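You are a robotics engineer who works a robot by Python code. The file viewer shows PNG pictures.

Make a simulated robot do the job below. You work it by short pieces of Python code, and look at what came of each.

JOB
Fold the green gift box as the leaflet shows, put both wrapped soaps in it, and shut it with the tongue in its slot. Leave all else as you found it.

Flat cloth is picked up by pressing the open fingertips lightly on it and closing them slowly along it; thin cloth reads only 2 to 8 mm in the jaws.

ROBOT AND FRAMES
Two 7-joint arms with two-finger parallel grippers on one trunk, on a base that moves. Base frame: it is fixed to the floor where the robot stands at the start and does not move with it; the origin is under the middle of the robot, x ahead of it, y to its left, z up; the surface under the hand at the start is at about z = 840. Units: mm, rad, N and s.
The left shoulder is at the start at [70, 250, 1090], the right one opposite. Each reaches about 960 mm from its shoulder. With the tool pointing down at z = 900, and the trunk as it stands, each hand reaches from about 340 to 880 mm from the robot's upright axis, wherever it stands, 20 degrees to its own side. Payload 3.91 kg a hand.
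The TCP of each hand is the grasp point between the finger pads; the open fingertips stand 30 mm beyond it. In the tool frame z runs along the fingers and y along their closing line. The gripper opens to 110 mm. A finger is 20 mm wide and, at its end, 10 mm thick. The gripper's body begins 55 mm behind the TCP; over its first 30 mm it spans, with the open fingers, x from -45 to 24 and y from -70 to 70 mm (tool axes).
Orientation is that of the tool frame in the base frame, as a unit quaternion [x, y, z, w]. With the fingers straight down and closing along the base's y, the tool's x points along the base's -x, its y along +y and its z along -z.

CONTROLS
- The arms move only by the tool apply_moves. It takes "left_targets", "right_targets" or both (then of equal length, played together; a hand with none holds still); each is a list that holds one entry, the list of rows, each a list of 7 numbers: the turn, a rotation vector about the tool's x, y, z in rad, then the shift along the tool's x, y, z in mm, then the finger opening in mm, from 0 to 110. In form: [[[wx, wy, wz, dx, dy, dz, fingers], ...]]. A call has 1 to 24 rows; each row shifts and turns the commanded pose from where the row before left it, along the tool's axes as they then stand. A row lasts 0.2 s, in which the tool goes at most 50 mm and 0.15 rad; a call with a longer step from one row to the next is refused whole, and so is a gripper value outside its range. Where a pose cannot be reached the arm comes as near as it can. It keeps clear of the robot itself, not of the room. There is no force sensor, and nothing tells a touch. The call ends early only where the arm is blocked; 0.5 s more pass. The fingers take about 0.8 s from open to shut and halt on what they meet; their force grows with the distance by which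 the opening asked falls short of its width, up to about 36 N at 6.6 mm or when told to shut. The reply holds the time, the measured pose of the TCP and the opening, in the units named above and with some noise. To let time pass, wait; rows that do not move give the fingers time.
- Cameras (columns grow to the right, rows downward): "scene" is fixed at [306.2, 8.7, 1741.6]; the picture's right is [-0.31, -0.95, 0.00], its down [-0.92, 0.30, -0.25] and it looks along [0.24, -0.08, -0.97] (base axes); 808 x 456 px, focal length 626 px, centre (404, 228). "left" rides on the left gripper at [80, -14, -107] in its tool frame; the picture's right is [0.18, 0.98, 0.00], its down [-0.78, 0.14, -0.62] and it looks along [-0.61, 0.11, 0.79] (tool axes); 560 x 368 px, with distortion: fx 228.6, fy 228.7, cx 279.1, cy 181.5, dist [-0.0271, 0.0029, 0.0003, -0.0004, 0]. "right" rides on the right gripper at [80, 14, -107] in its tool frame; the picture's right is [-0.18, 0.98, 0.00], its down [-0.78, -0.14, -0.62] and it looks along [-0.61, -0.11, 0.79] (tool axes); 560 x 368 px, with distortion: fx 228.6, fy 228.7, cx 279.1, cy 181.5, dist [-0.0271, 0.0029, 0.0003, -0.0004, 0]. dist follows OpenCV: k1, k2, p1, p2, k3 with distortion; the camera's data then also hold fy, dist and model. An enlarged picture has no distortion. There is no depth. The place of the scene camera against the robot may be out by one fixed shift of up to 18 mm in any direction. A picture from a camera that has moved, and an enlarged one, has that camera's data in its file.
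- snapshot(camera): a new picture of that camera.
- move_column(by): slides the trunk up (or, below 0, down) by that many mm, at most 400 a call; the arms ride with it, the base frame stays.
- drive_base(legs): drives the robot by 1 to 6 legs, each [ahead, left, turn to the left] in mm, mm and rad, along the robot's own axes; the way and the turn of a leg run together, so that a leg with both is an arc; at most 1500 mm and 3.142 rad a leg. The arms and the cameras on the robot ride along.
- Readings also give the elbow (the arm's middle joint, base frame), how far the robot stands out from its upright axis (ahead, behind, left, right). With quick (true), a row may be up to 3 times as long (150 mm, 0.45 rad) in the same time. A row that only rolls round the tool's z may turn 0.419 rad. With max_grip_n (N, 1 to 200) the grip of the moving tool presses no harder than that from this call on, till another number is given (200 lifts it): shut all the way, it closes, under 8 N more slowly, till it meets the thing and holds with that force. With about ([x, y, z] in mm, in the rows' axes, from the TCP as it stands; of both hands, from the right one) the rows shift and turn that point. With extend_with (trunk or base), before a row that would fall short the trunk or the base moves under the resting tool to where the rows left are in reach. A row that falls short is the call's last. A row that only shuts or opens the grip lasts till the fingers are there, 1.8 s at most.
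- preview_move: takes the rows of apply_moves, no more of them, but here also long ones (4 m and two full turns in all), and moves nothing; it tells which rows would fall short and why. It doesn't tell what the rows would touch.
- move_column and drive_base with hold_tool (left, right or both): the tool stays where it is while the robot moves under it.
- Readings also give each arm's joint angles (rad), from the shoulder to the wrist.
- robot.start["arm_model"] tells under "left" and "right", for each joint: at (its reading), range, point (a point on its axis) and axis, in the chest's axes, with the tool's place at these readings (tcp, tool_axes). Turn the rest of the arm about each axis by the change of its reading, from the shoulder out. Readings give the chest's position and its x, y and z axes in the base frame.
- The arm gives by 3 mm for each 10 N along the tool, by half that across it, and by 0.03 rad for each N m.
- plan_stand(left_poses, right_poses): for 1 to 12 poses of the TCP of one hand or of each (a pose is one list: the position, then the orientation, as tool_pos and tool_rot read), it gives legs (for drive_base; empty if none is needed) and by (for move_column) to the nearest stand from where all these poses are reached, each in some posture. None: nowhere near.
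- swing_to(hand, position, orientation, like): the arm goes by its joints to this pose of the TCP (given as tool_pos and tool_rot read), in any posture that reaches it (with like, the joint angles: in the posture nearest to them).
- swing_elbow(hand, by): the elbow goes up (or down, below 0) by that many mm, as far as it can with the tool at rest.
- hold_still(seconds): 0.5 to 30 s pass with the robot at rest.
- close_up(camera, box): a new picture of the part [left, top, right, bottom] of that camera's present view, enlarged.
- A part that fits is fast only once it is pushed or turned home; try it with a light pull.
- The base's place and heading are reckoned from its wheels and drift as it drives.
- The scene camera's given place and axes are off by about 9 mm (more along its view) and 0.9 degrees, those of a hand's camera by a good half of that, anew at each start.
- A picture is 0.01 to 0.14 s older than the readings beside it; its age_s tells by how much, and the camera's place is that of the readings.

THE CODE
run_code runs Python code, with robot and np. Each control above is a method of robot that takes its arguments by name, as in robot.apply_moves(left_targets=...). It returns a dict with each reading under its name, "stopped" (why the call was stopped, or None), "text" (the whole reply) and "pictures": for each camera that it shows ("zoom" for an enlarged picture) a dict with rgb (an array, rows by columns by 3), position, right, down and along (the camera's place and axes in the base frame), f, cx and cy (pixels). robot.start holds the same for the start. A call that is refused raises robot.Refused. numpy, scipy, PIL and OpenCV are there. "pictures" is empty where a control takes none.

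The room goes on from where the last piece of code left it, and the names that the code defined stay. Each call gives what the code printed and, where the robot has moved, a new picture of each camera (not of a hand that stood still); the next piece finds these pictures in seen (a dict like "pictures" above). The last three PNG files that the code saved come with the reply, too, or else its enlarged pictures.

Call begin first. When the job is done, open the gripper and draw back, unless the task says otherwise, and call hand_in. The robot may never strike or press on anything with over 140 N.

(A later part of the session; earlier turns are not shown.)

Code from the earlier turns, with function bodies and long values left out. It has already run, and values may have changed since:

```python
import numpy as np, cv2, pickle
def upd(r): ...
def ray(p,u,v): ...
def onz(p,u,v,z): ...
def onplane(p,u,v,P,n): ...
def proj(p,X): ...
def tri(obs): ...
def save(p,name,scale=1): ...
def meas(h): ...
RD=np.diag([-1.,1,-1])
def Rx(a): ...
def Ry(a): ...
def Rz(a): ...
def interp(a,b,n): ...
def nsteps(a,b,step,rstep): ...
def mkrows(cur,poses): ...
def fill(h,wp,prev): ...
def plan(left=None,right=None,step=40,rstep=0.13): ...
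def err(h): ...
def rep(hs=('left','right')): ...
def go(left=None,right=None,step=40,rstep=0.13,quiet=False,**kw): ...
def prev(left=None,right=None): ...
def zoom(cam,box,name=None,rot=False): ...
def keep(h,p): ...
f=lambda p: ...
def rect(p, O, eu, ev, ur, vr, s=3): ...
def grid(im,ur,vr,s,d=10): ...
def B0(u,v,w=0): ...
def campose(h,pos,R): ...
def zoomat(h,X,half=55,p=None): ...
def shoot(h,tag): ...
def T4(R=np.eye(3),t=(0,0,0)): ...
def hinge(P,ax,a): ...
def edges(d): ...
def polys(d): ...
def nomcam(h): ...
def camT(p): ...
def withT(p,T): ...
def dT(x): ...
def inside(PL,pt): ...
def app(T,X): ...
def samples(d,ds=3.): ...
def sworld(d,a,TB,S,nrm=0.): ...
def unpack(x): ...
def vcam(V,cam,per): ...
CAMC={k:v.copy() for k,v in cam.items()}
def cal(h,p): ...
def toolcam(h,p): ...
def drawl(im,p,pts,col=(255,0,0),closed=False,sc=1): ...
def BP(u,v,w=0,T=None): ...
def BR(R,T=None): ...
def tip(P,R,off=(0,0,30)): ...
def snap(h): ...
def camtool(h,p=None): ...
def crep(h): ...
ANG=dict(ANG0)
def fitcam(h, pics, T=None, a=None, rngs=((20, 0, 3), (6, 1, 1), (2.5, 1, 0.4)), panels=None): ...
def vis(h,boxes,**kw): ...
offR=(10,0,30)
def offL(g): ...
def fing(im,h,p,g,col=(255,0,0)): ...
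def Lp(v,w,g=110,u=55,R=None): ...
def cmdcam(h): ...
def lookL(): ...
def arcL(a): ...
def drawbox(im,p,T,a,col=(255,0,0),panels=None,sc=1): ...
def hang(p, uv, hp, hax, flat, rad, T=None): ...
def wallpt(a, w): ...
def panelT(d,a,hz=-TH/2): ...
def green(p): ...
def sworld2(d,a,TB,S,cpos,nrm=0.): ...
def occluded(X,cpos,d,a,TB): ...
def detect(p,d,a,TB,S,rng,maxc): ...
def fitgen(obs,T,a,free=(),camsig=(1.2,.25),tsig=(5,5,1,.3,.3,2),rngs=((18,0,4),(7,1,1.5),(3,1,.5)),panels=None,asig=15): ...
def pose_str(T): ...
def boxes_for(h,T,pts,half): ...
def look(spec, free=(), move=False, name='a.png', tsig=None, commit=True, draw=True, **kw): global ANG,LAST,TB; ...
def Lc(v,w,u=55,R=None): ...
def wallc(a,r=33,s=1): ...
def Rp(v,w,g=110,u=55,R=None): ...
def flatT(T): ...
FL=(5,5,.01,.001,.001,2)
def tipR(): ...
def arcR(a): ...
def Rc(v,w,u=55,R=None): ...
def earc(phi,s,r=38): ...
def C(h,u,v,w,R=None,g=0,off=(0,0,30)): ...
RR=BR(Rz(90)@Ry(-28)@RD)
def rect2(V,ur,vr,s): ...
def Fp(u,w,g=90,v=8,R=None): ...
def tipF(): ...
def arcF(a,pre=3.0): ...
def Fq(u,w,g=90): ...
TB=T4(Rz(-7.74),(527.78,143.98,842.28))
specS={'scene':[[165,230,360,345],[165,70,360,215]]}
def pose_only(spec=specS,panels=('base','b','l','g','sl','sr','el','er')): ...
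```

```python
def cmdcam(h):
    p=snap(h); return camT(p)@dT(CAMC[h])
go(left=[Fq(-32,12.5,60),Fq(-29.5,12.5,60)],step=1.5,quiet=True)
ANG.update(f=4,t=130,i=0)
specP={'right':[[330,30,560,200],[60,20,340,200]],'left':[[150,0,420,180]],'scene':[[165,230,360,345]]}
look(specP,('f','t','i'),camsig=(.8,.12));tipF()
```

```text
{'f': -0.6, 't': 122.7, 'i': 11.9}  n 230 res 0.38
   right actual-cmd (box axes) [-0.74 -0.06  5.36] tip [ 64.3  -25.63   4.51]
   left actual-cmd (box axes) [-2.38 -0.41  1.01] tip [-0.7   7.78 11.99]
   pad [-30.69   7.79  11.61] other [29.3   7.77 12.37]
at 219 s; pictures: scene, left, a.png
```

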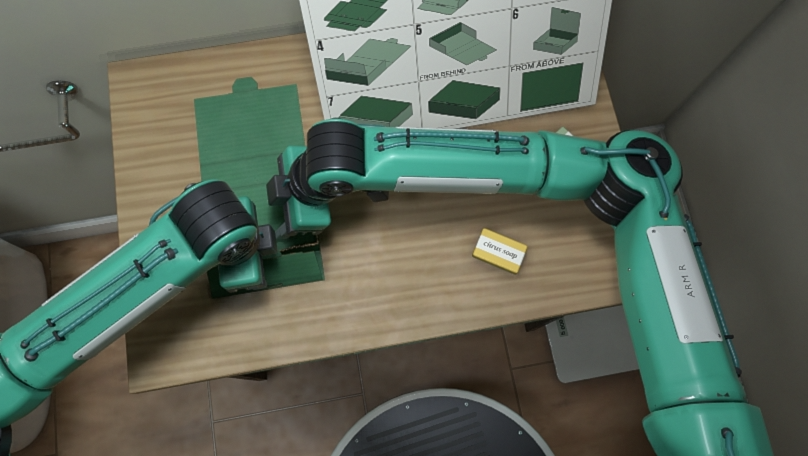

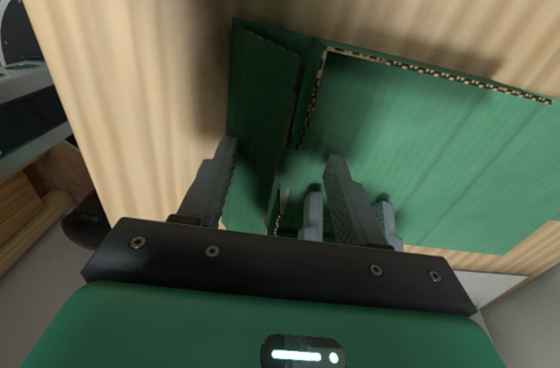

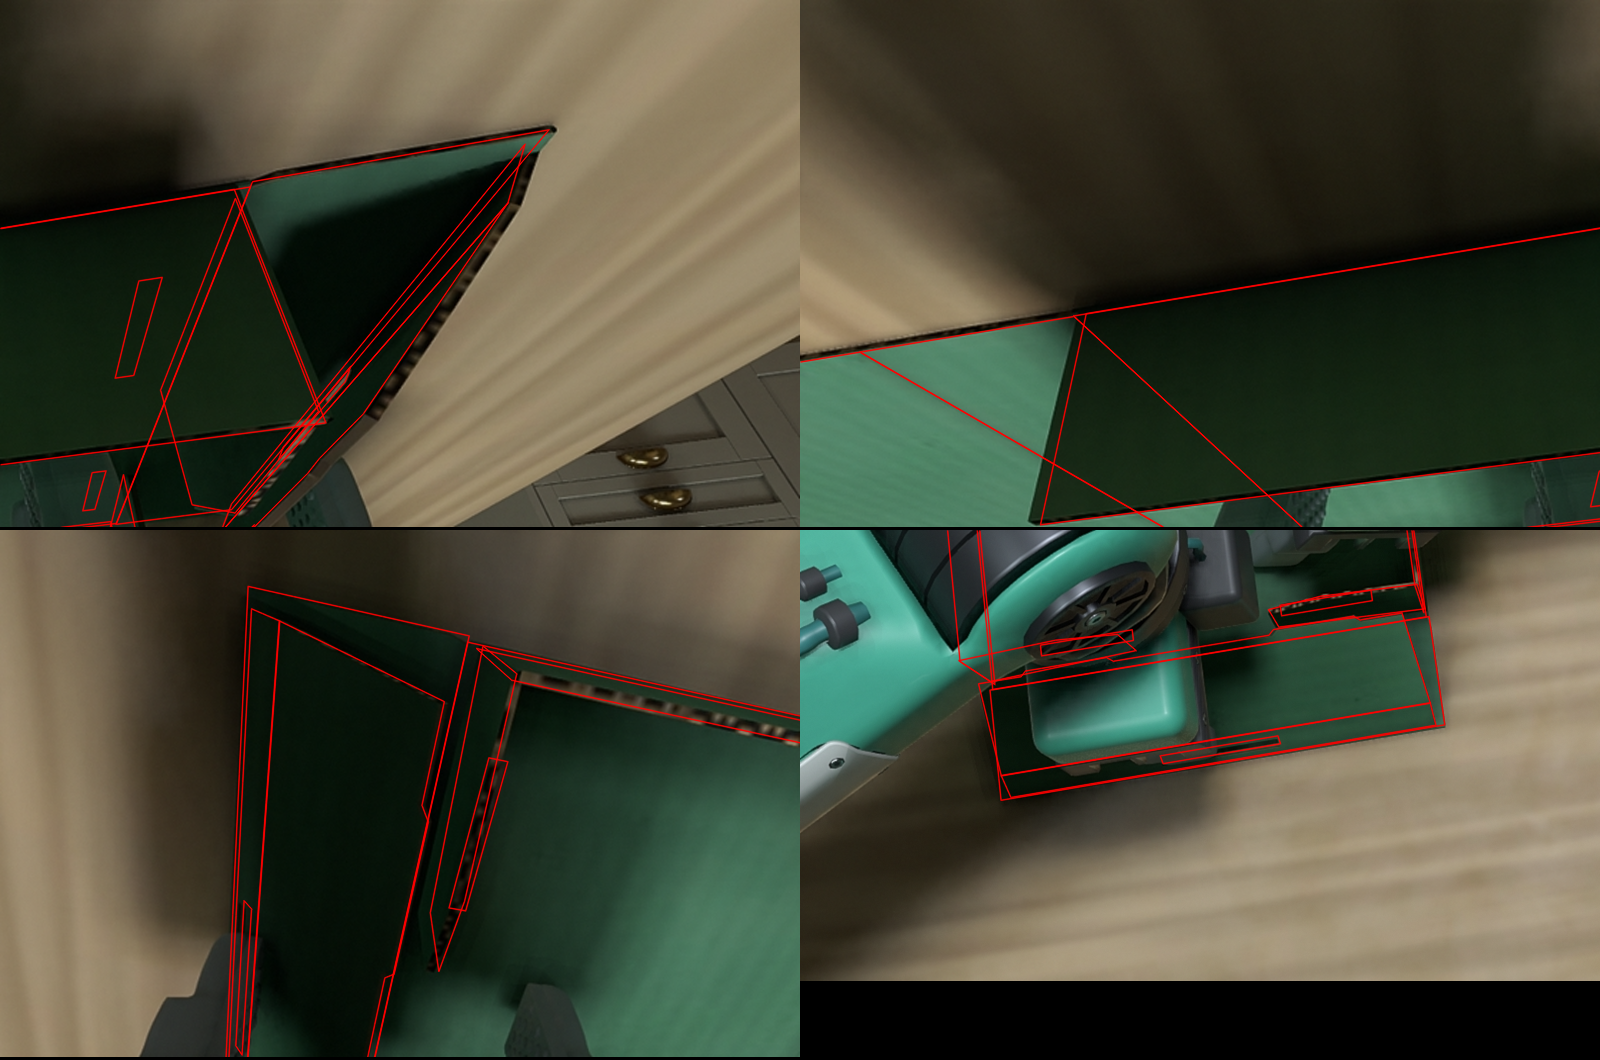

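```python
go(left=[Fq(-29.3,10.2,60)],step=1,quiet=True)
ANG.update(f=0,t=131,i=11)
look(specP,('f','t','i'),camsig=(.8,.12),name='b.png');tipF()
upd(robot.hold_still(seconds=3))
go(left=[Fq(-35,14,60),Fq(-45,16,60),Fq(-60,20,60),Fq(-70,25,60)],step=4,quiet=True)
ANG.update(f=0,t=87,i=5)
look(specP,('f','t','i'),camsig=(.8,.12));tipF()
```

```text
{'f': -0.5, 't': 125.5, 'i': 13.5}  n 216 res 0.47
   right actual-cmd (box axes) [-0.98 -0.01  5.27] tip [ 64.06 -25.6    4.42]
   left actual-cmd (box axes) [-2.08 -0.32  2.47] tip [-0.14  7.87 11.15]
   pad [-30.14   7.84  10.71] other [29.86  7.91 11.59]
{'f': -20.5, 't': 107.0, 'i': 1.7}  n 108 res 0.46
   right actual-cmd (box axes) [-0.87 -0.53  5.45] tip [ 64.19 -26.17   4.57]
   left actual-cmd (box axes) [-1.55 -0.39  2.05] tip [-40.09   7.81  25.53]
   pad [-70.09   7.72  24.88] other [-10.1    7.9   26.19]
at 225 s; pictures: scene, left, b.png, a.png
```

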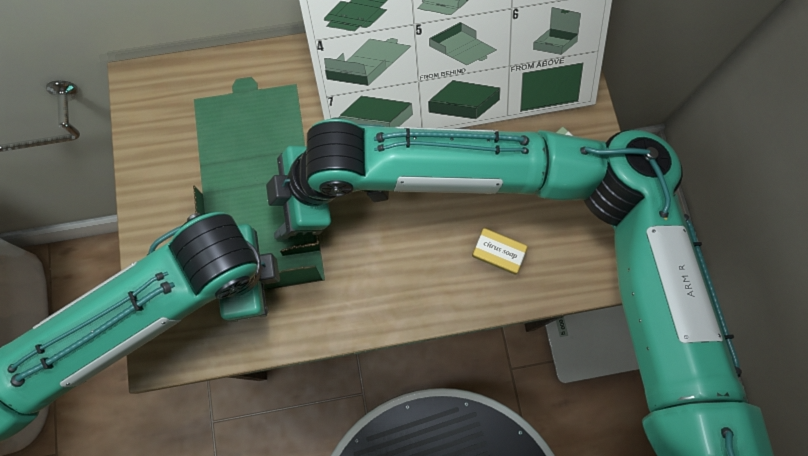

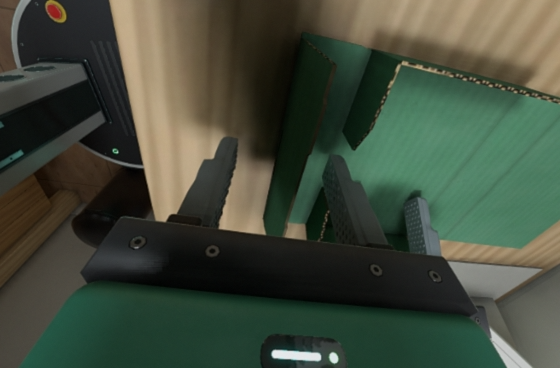

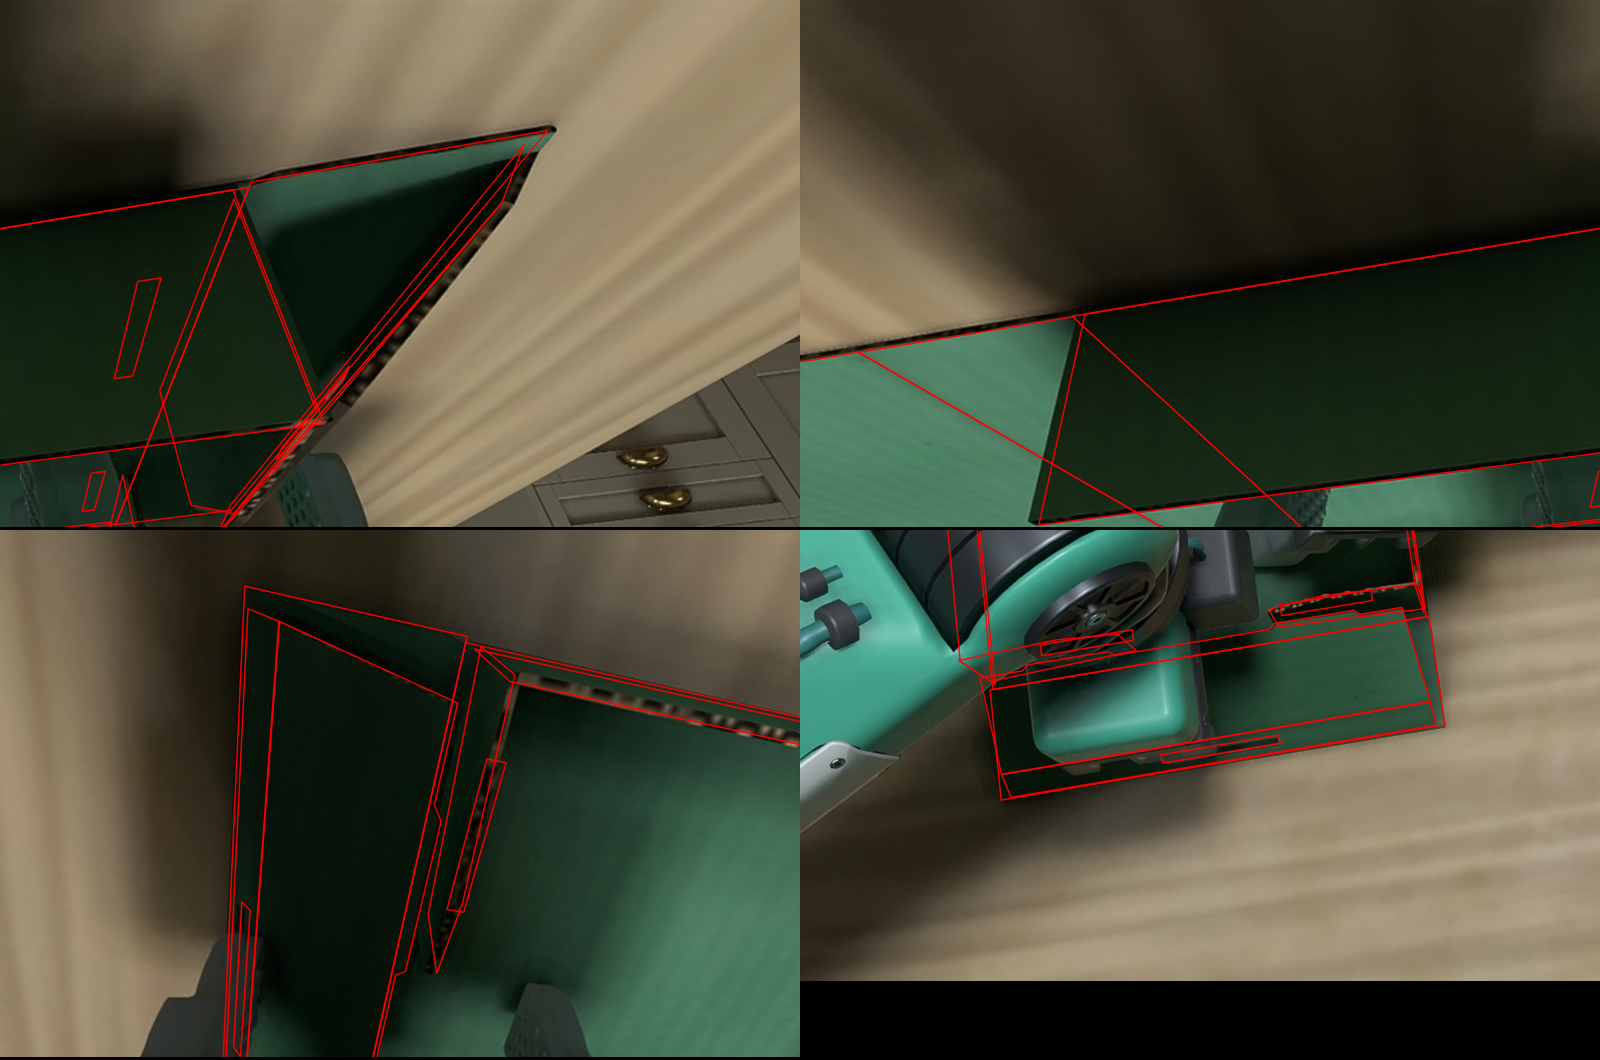

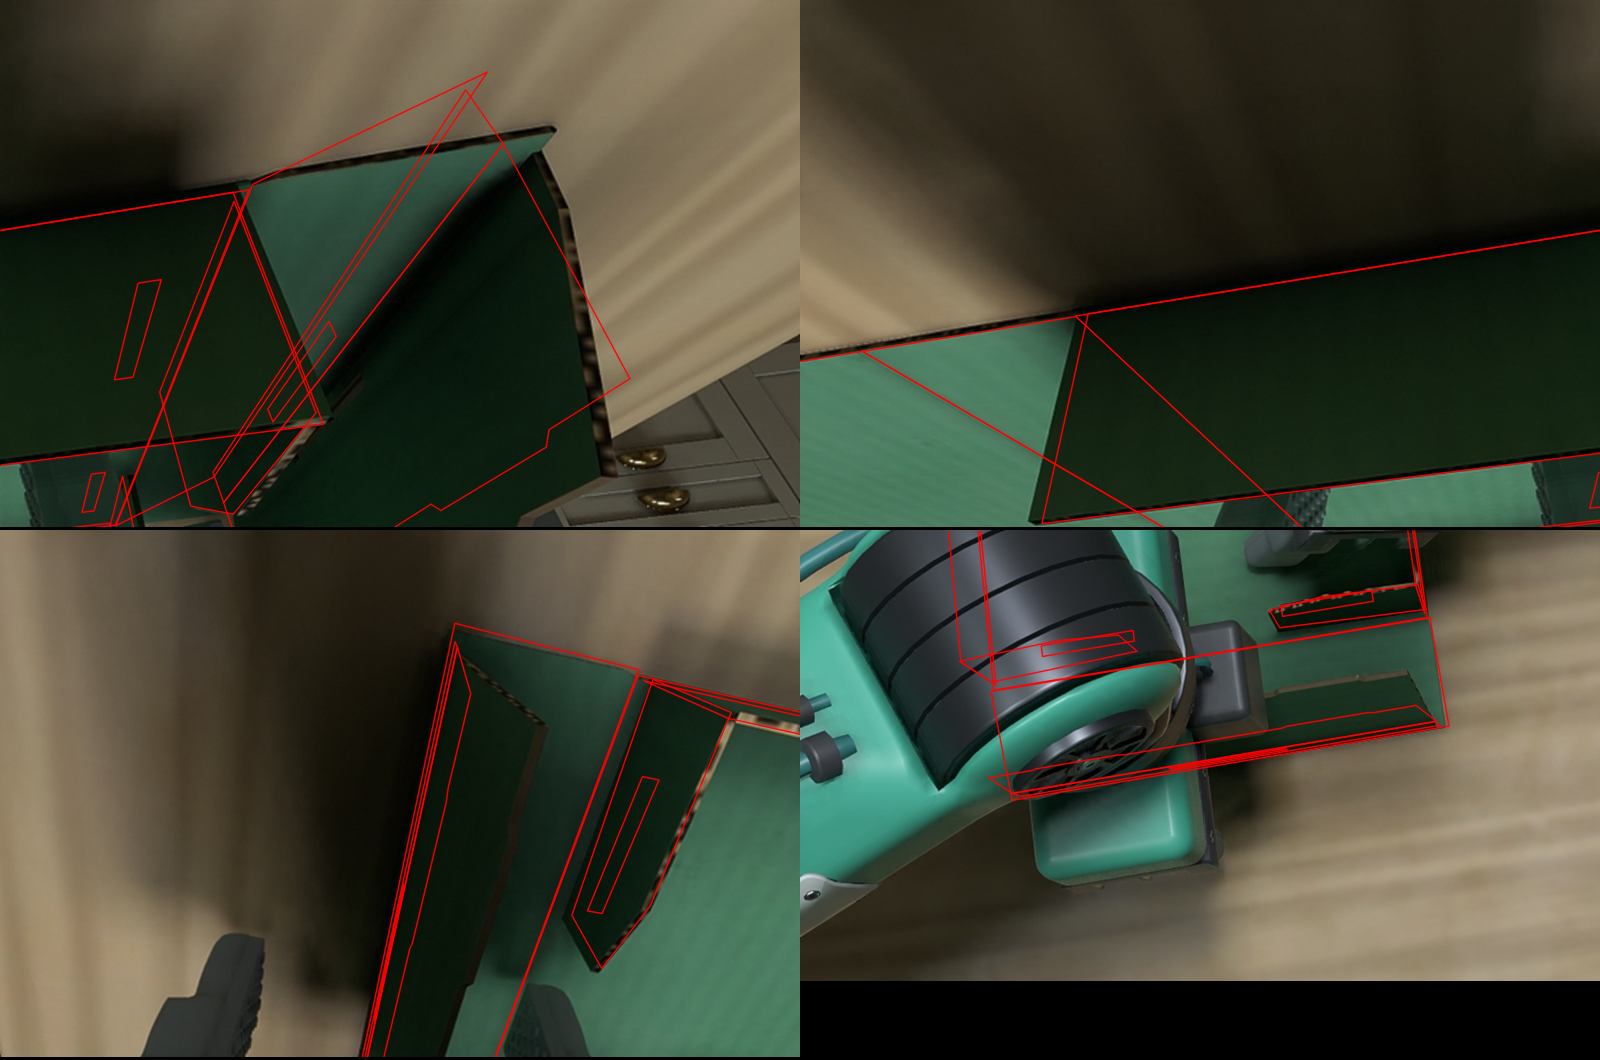

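```python
def bp(p,x,y,axis,val,sc=None):
    sc=sc or 800/p['rgb'].shape[1]
    n=TB[:3,axis]; P=TB[:3,3]+n*val
    return app(np.linalg.inv(TB),onplane(p,(x+.5)/sc-.5,(y+.5)/sc-.5,P,n))
p=LAST['right'][0]
A=[bp(p,538,153,1,-79.1),bp(p,564,208,1,-79.1),bp(p,608,475,1,-76.2)]
print(A)
for a,b in zip(A,A[1:]): d=b-a; print(np.degrees(np.arctan2(d[2],-d[0])),np.linalg.norm(d[[0,2]]))
p=LAST['left'][0]; print(bp(p,546,726-530,1,76.2))
ANG.update(f=0,t=90,i=15)
look(specP,('t','i'),camsig=(.8,.12));
```

```text
[array([-42.97, -79.1 ,  -0.07]), array([-41.98, -79.1 ,  10.77]), array([-32.07, -76.2 ,  50.68])]
95.2324804002368 10.891266061150889
103.94263377098649 41.115213634704915
[-30.81  76.2   54.24]
{'t': 94.5, 'i': 9.4}  n 183 res 0.35
   right actual-cmd (box axes) [-0.63 -0.18  5.48] tip [ 64.38 -25.74   4.64]
   left actual-cmd (box axes) [-1.82 -0.05  2.22] tip [-40.32   8.13  25.7 ]
at 225 s; pictures: a.png
```

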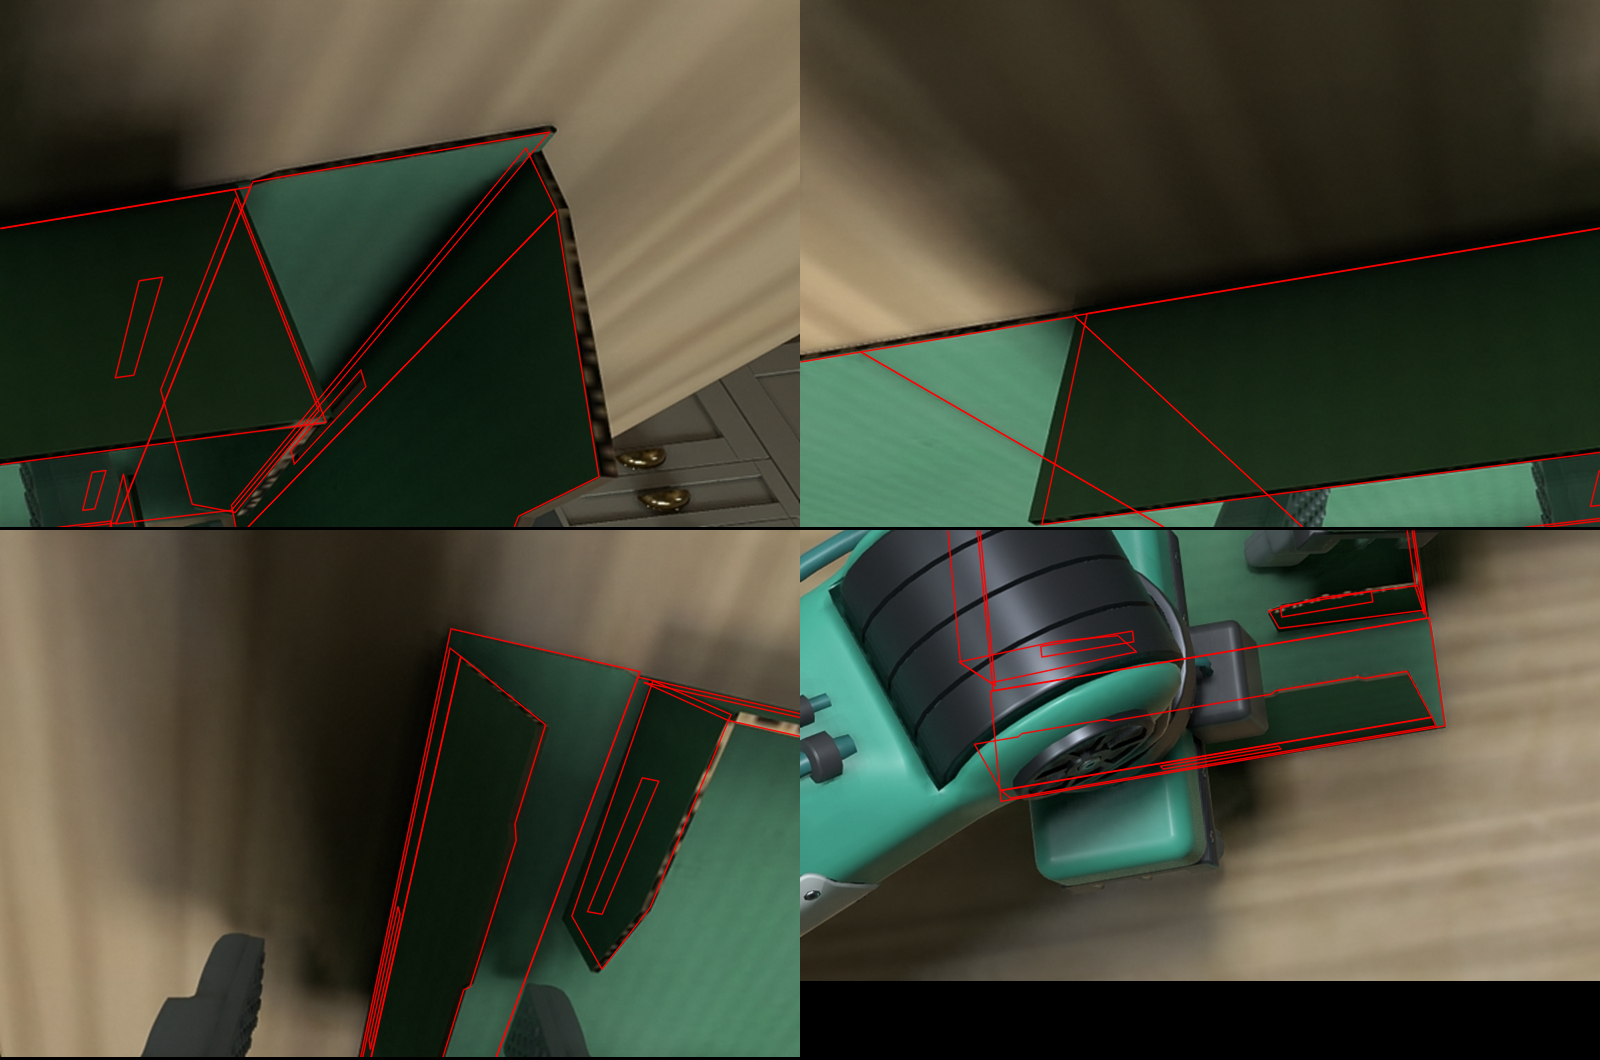

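```python
go(left=[Fq(-70,75,60),Fp(-68,75,90,v=15)],step=20,quiet=True)
go(right=[(tip(BP(65,-35,8),RR,offR),RR,50)],step=5,quiet=True)
RR=BR(Rz(90)@Ry(-28)@RD)
go(right=[(tip(BP(90,-30,8),RR,offR),RR,28)]*4,step=10,quiet=True)
go(right=[(tip(BP(90,-30,-5),RR,offR),RR,28)],step=3,quiet=True)
RF=BR(Rz(-90)@RD)
def Fq(u,w,g=90,v=15): return Fp(u+1.7,w-2.1,g,v)
go(left=[Fq(-52,70),Fq(-50,20),Fq(-47,3.5)],step=15,quiet=True)
specP={'right':[[340,30,560,200],[100,20,380,200]],'left':[[150,0,420,180]],'scene':[[165,230,360,345],[165,70,360,215]]}
look(specP,('t','i'),move=True,tsig=FL,camsig=(.8,.12));tipF()
```

```text
{'t': 95.4, 'i': 7.5} pos [528.23 143.62 842.28] yaw -7.88 pitch -0.00 roll -0.00 n 369 res 0.23
   right actual-cmd (box axes) [-0.85 -0.86  4.18] tip [ 88.75 -20.95   3.92]
   left actual-cmd (box axes) [-1.49 -1.38  0.23] tip [-2.35 14.43  1.63]
   pad [-47.35  14.28   1.79] other [42.65 14.57  1.47]
at 232 s; pictures: scene, right, left, a.png
```

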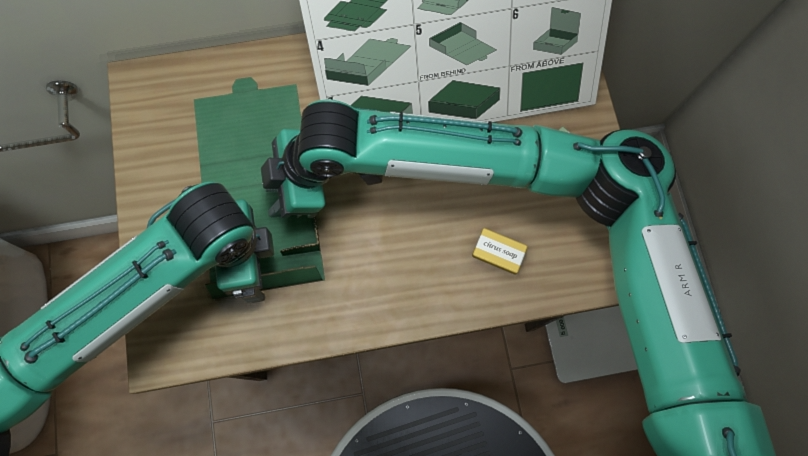

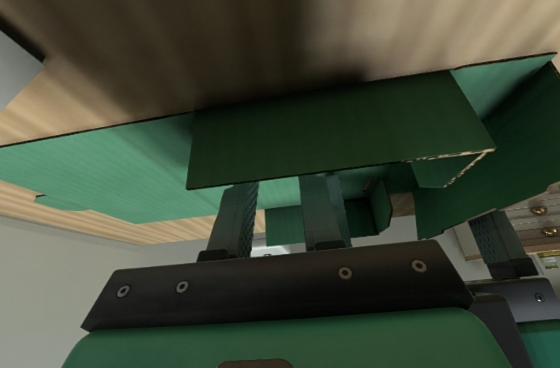

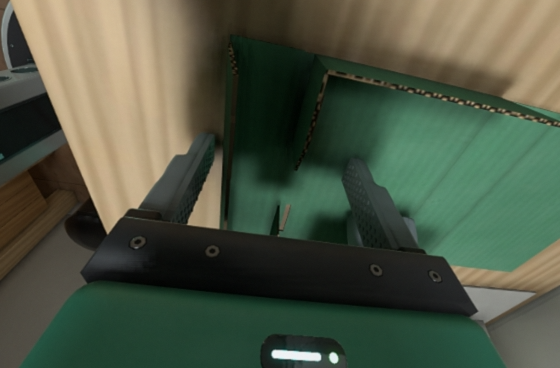

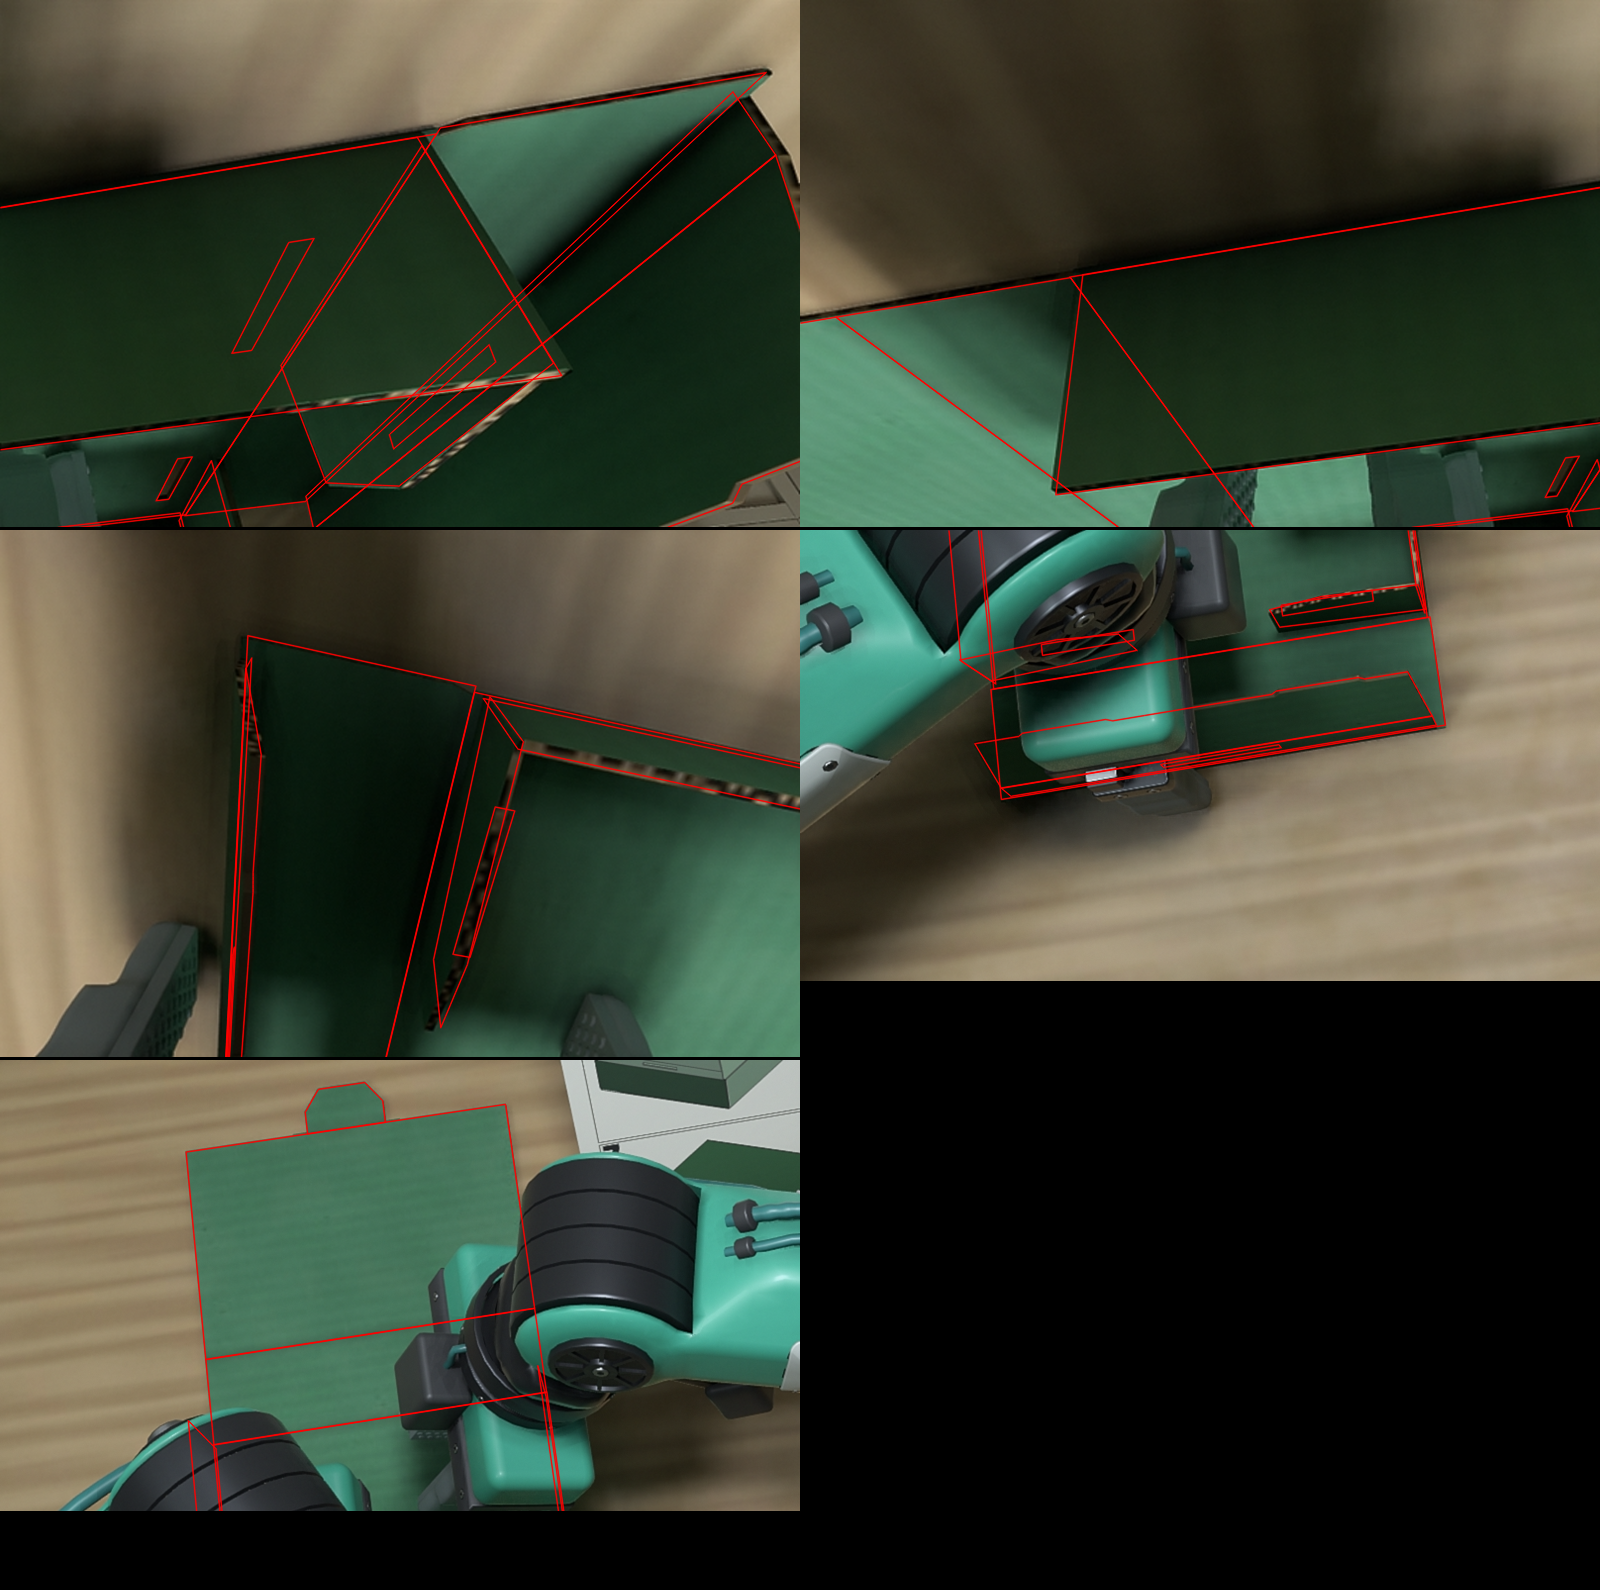

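```python
def arcf(a,r=40.2): b=np.radians(a+4.6); return Fq(-r*np.cos(b),-0.75+0.5+r*np.sin(b))
go(left=[Fq(-43,3.5),arcf(0)],step=1.2,quiet=True)
for seg in ((3,6,10,15,20),(25,30,35,40,45,50,55)):
    go(left=[arcf(a) for a in seg],step=4,quiet=True); ANG.update(f=seg[-1],t=100,i=8)
    specP={'right':[[340,60,560,220],[100,20,380,200]],'left':[[150,0,420,180]],'scene':[[165,200,360,315]]}
    look(specP,('f','t'),camsig=(.8,.12));tipF()
```

```text
{'f': 23.4, 't': 100.7}  n 192 res 0.40
   right actual-cmd (box axes) [-0.72 -1.09  4.29] tip [ 88.87 -21.19   4.03]
   left actual-cmd (box axes) [-1.47 -2.32  1.12] tip [ 8.57 12.82 15.51]
   pad [-36.43  12.63  15.68] other [53.56 13.02 15.33]
{'f': 65.0, 't': 90.0}  n 163 res 0.36
   right actual-cmd (box axes) [-0.72 -1.12  4.31] tip [ 88.86 -21.22   4.05]
   left actual-cmd (box axes) [ 0.25 -1.67  3.48] tip [26.58 13.48 35.8 ]
   pad [-18.42  13.29  35.86] other [71.57 13.67 35.75]
at 237 s; pictures: scene, left, a.png
```

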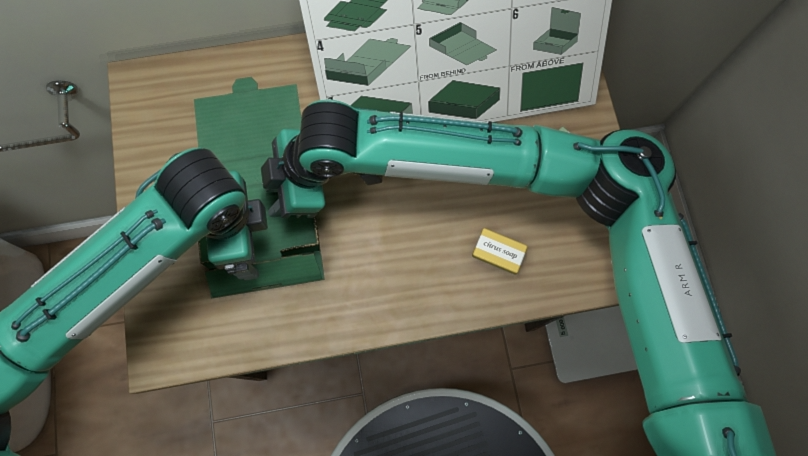

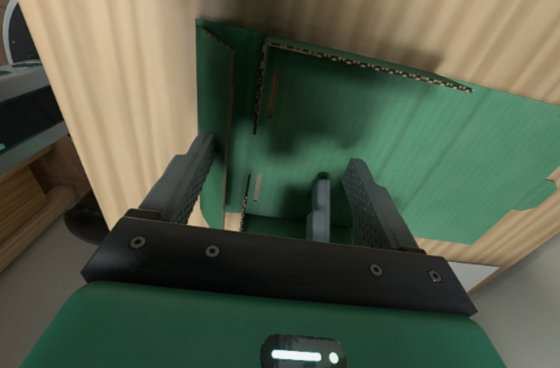

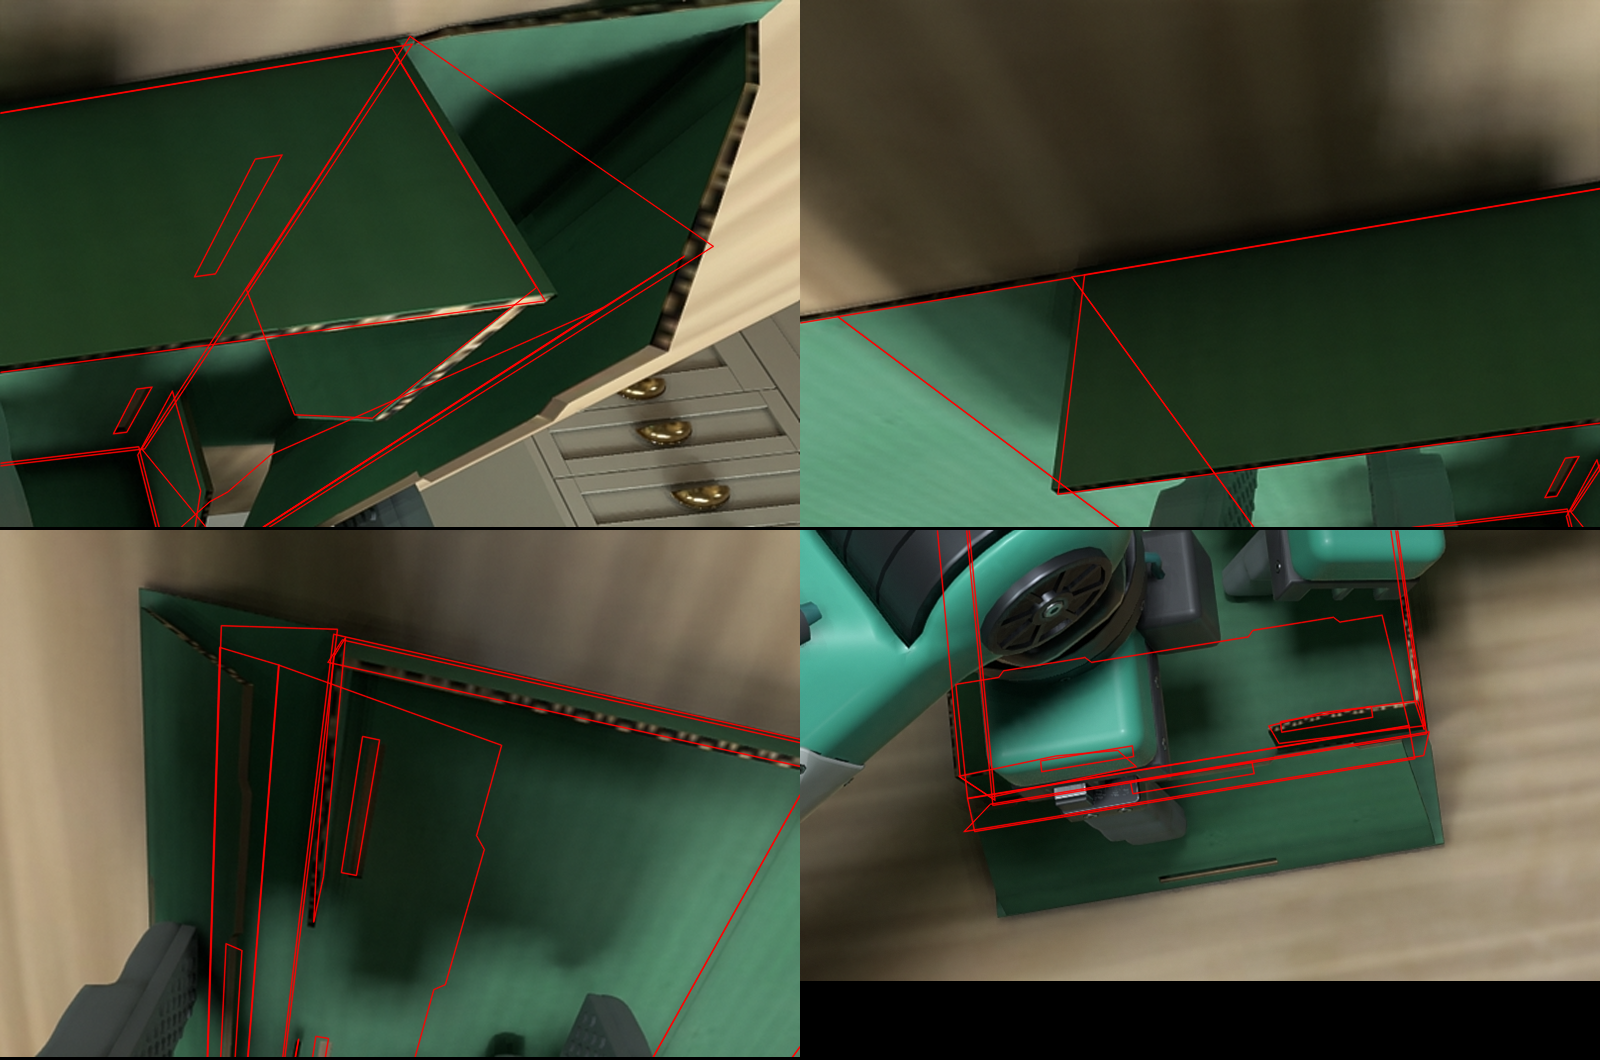

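```python
go(left=[Fq(-30,36),Fq(-50,30),Fq(-52,10)],step=8,quiet=True)
RF=BR(Ry(-1.4)@Rz(-90)@RD)
go(left=[Fq(-49,2),Fq(-47,-2.8)],step=3,quiet=True)
ANG.update(f=1,t=95,i=10)
specP={'right':[[350,40,560,200],[100,20,380,200]],'left':[[150,0,420,180]],'scene':[[165,200,360,345]]}
look(specP,('f','t','i'),move=True,tsig=FL,camsig=(.8,.12),asig=5);tipF()
```

```text
{'f': 0.3, 't': 96.5, 'i': 7.3} pos [528.34 144.01 842.28] yaw -8.02 pitch -0.00 roll 0.00 n 238 res 0.30
   right actual-cmd (box axes) [-0.73 -0.6   4.14] tip [ 88.88 -20.85   3.89]
   left actual-cmd (box axes) [-0.97 -0.11  3.47] tip [-1.43 14.48 -0.34]
   pad [-46.42  14.58  -1.34] other [43.56 14.39  0.67]
at 240 s; pictures: scene, left, a.png
```

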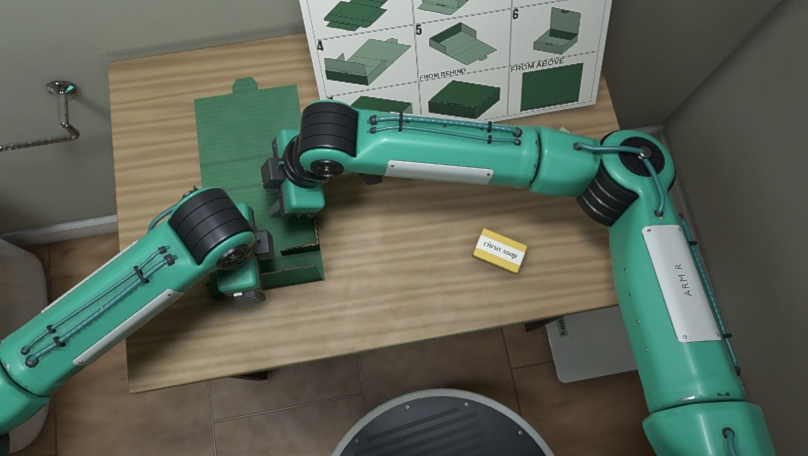

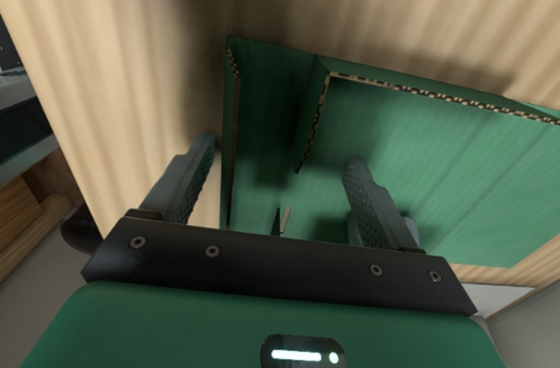

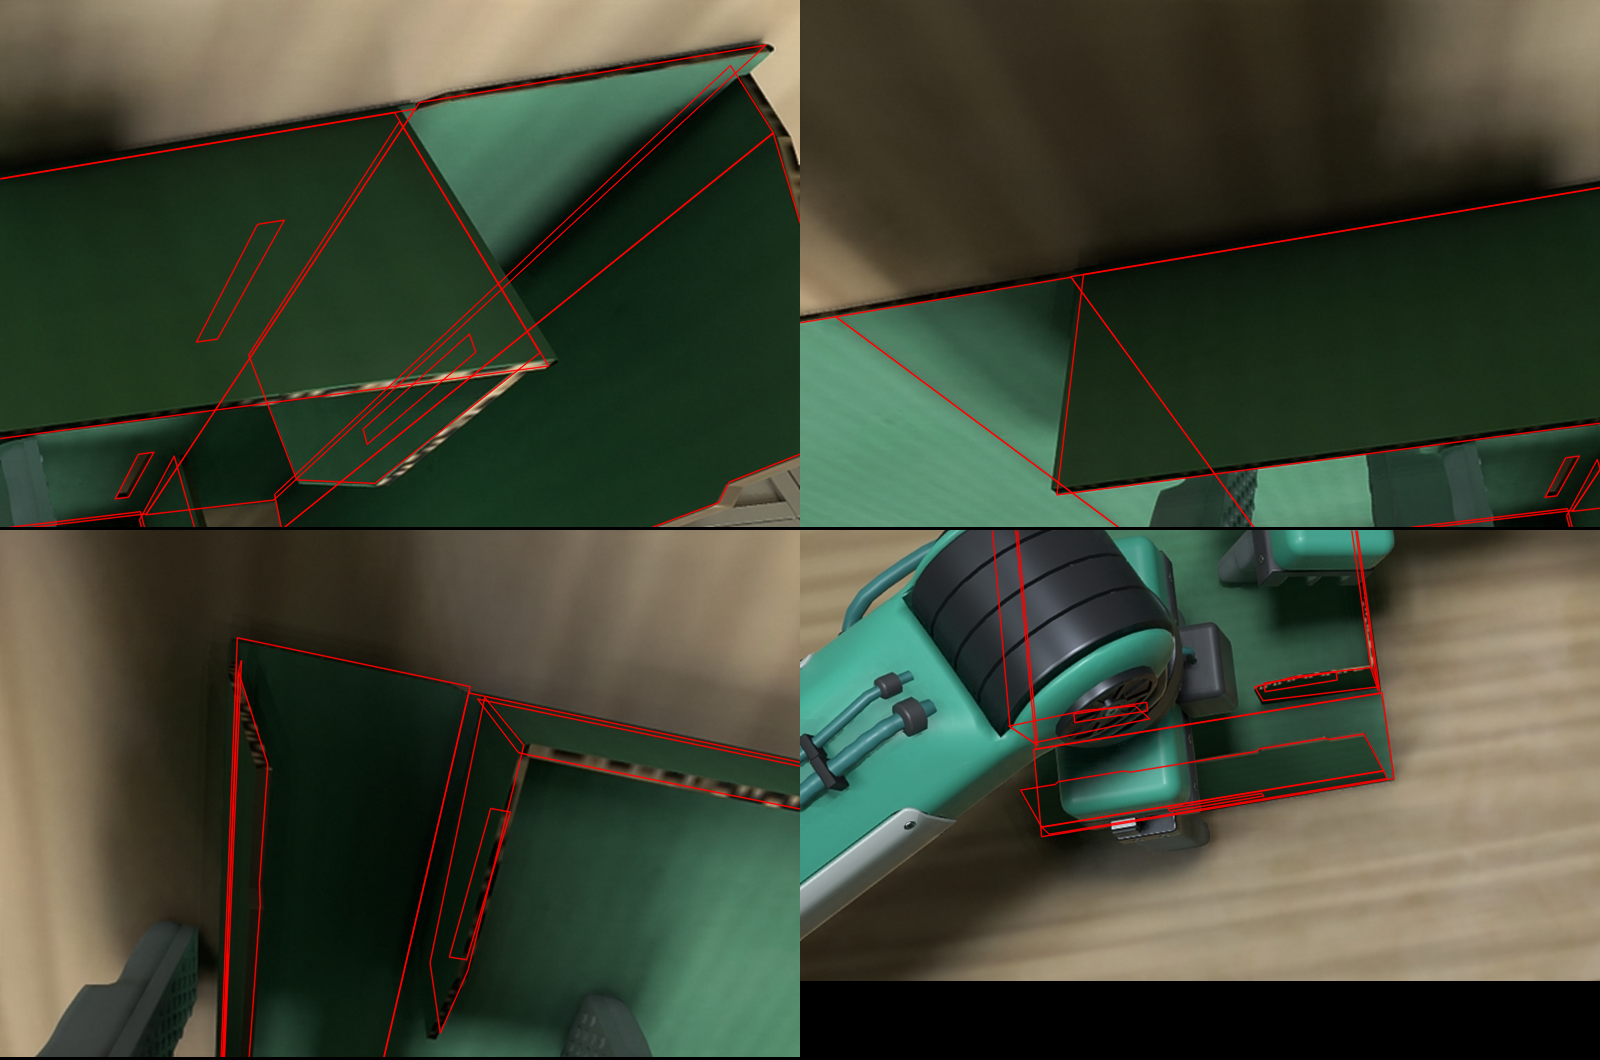

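```python
def arcf(a,r=39.8): b=np.radians(a); return Fq(-r*np.cos(b)-0.4,-2.4+42.6*np.sin(b))
go(left=[Fq(-44,-3.2),Fq(-40.2,-3.2)],step=1.2,quiet=True)
go(left=[arcf(a) for a in (2,5,8,12,16)],step=3,quiet=True); ANG.update(f=16)
look(specP,('f',),camsig=(.8,.12),asig=8);tipF()
```

```text
{'f': 14.8}  n 271 res 0.33
   right actual-cmd (box axes) [-0.91 -0.55  4.18] tip [ 88.76 -20.76   3.95]
   left actual-cmd (box axes) [-2.73 -1.68 -0.7 ] tip [ 5.02 13.42  7.63]
   pad [-39.97  13.68   6.95] other [50.01 13.17  8.32]
at 243 s; pictures: scene, left, a.png
```

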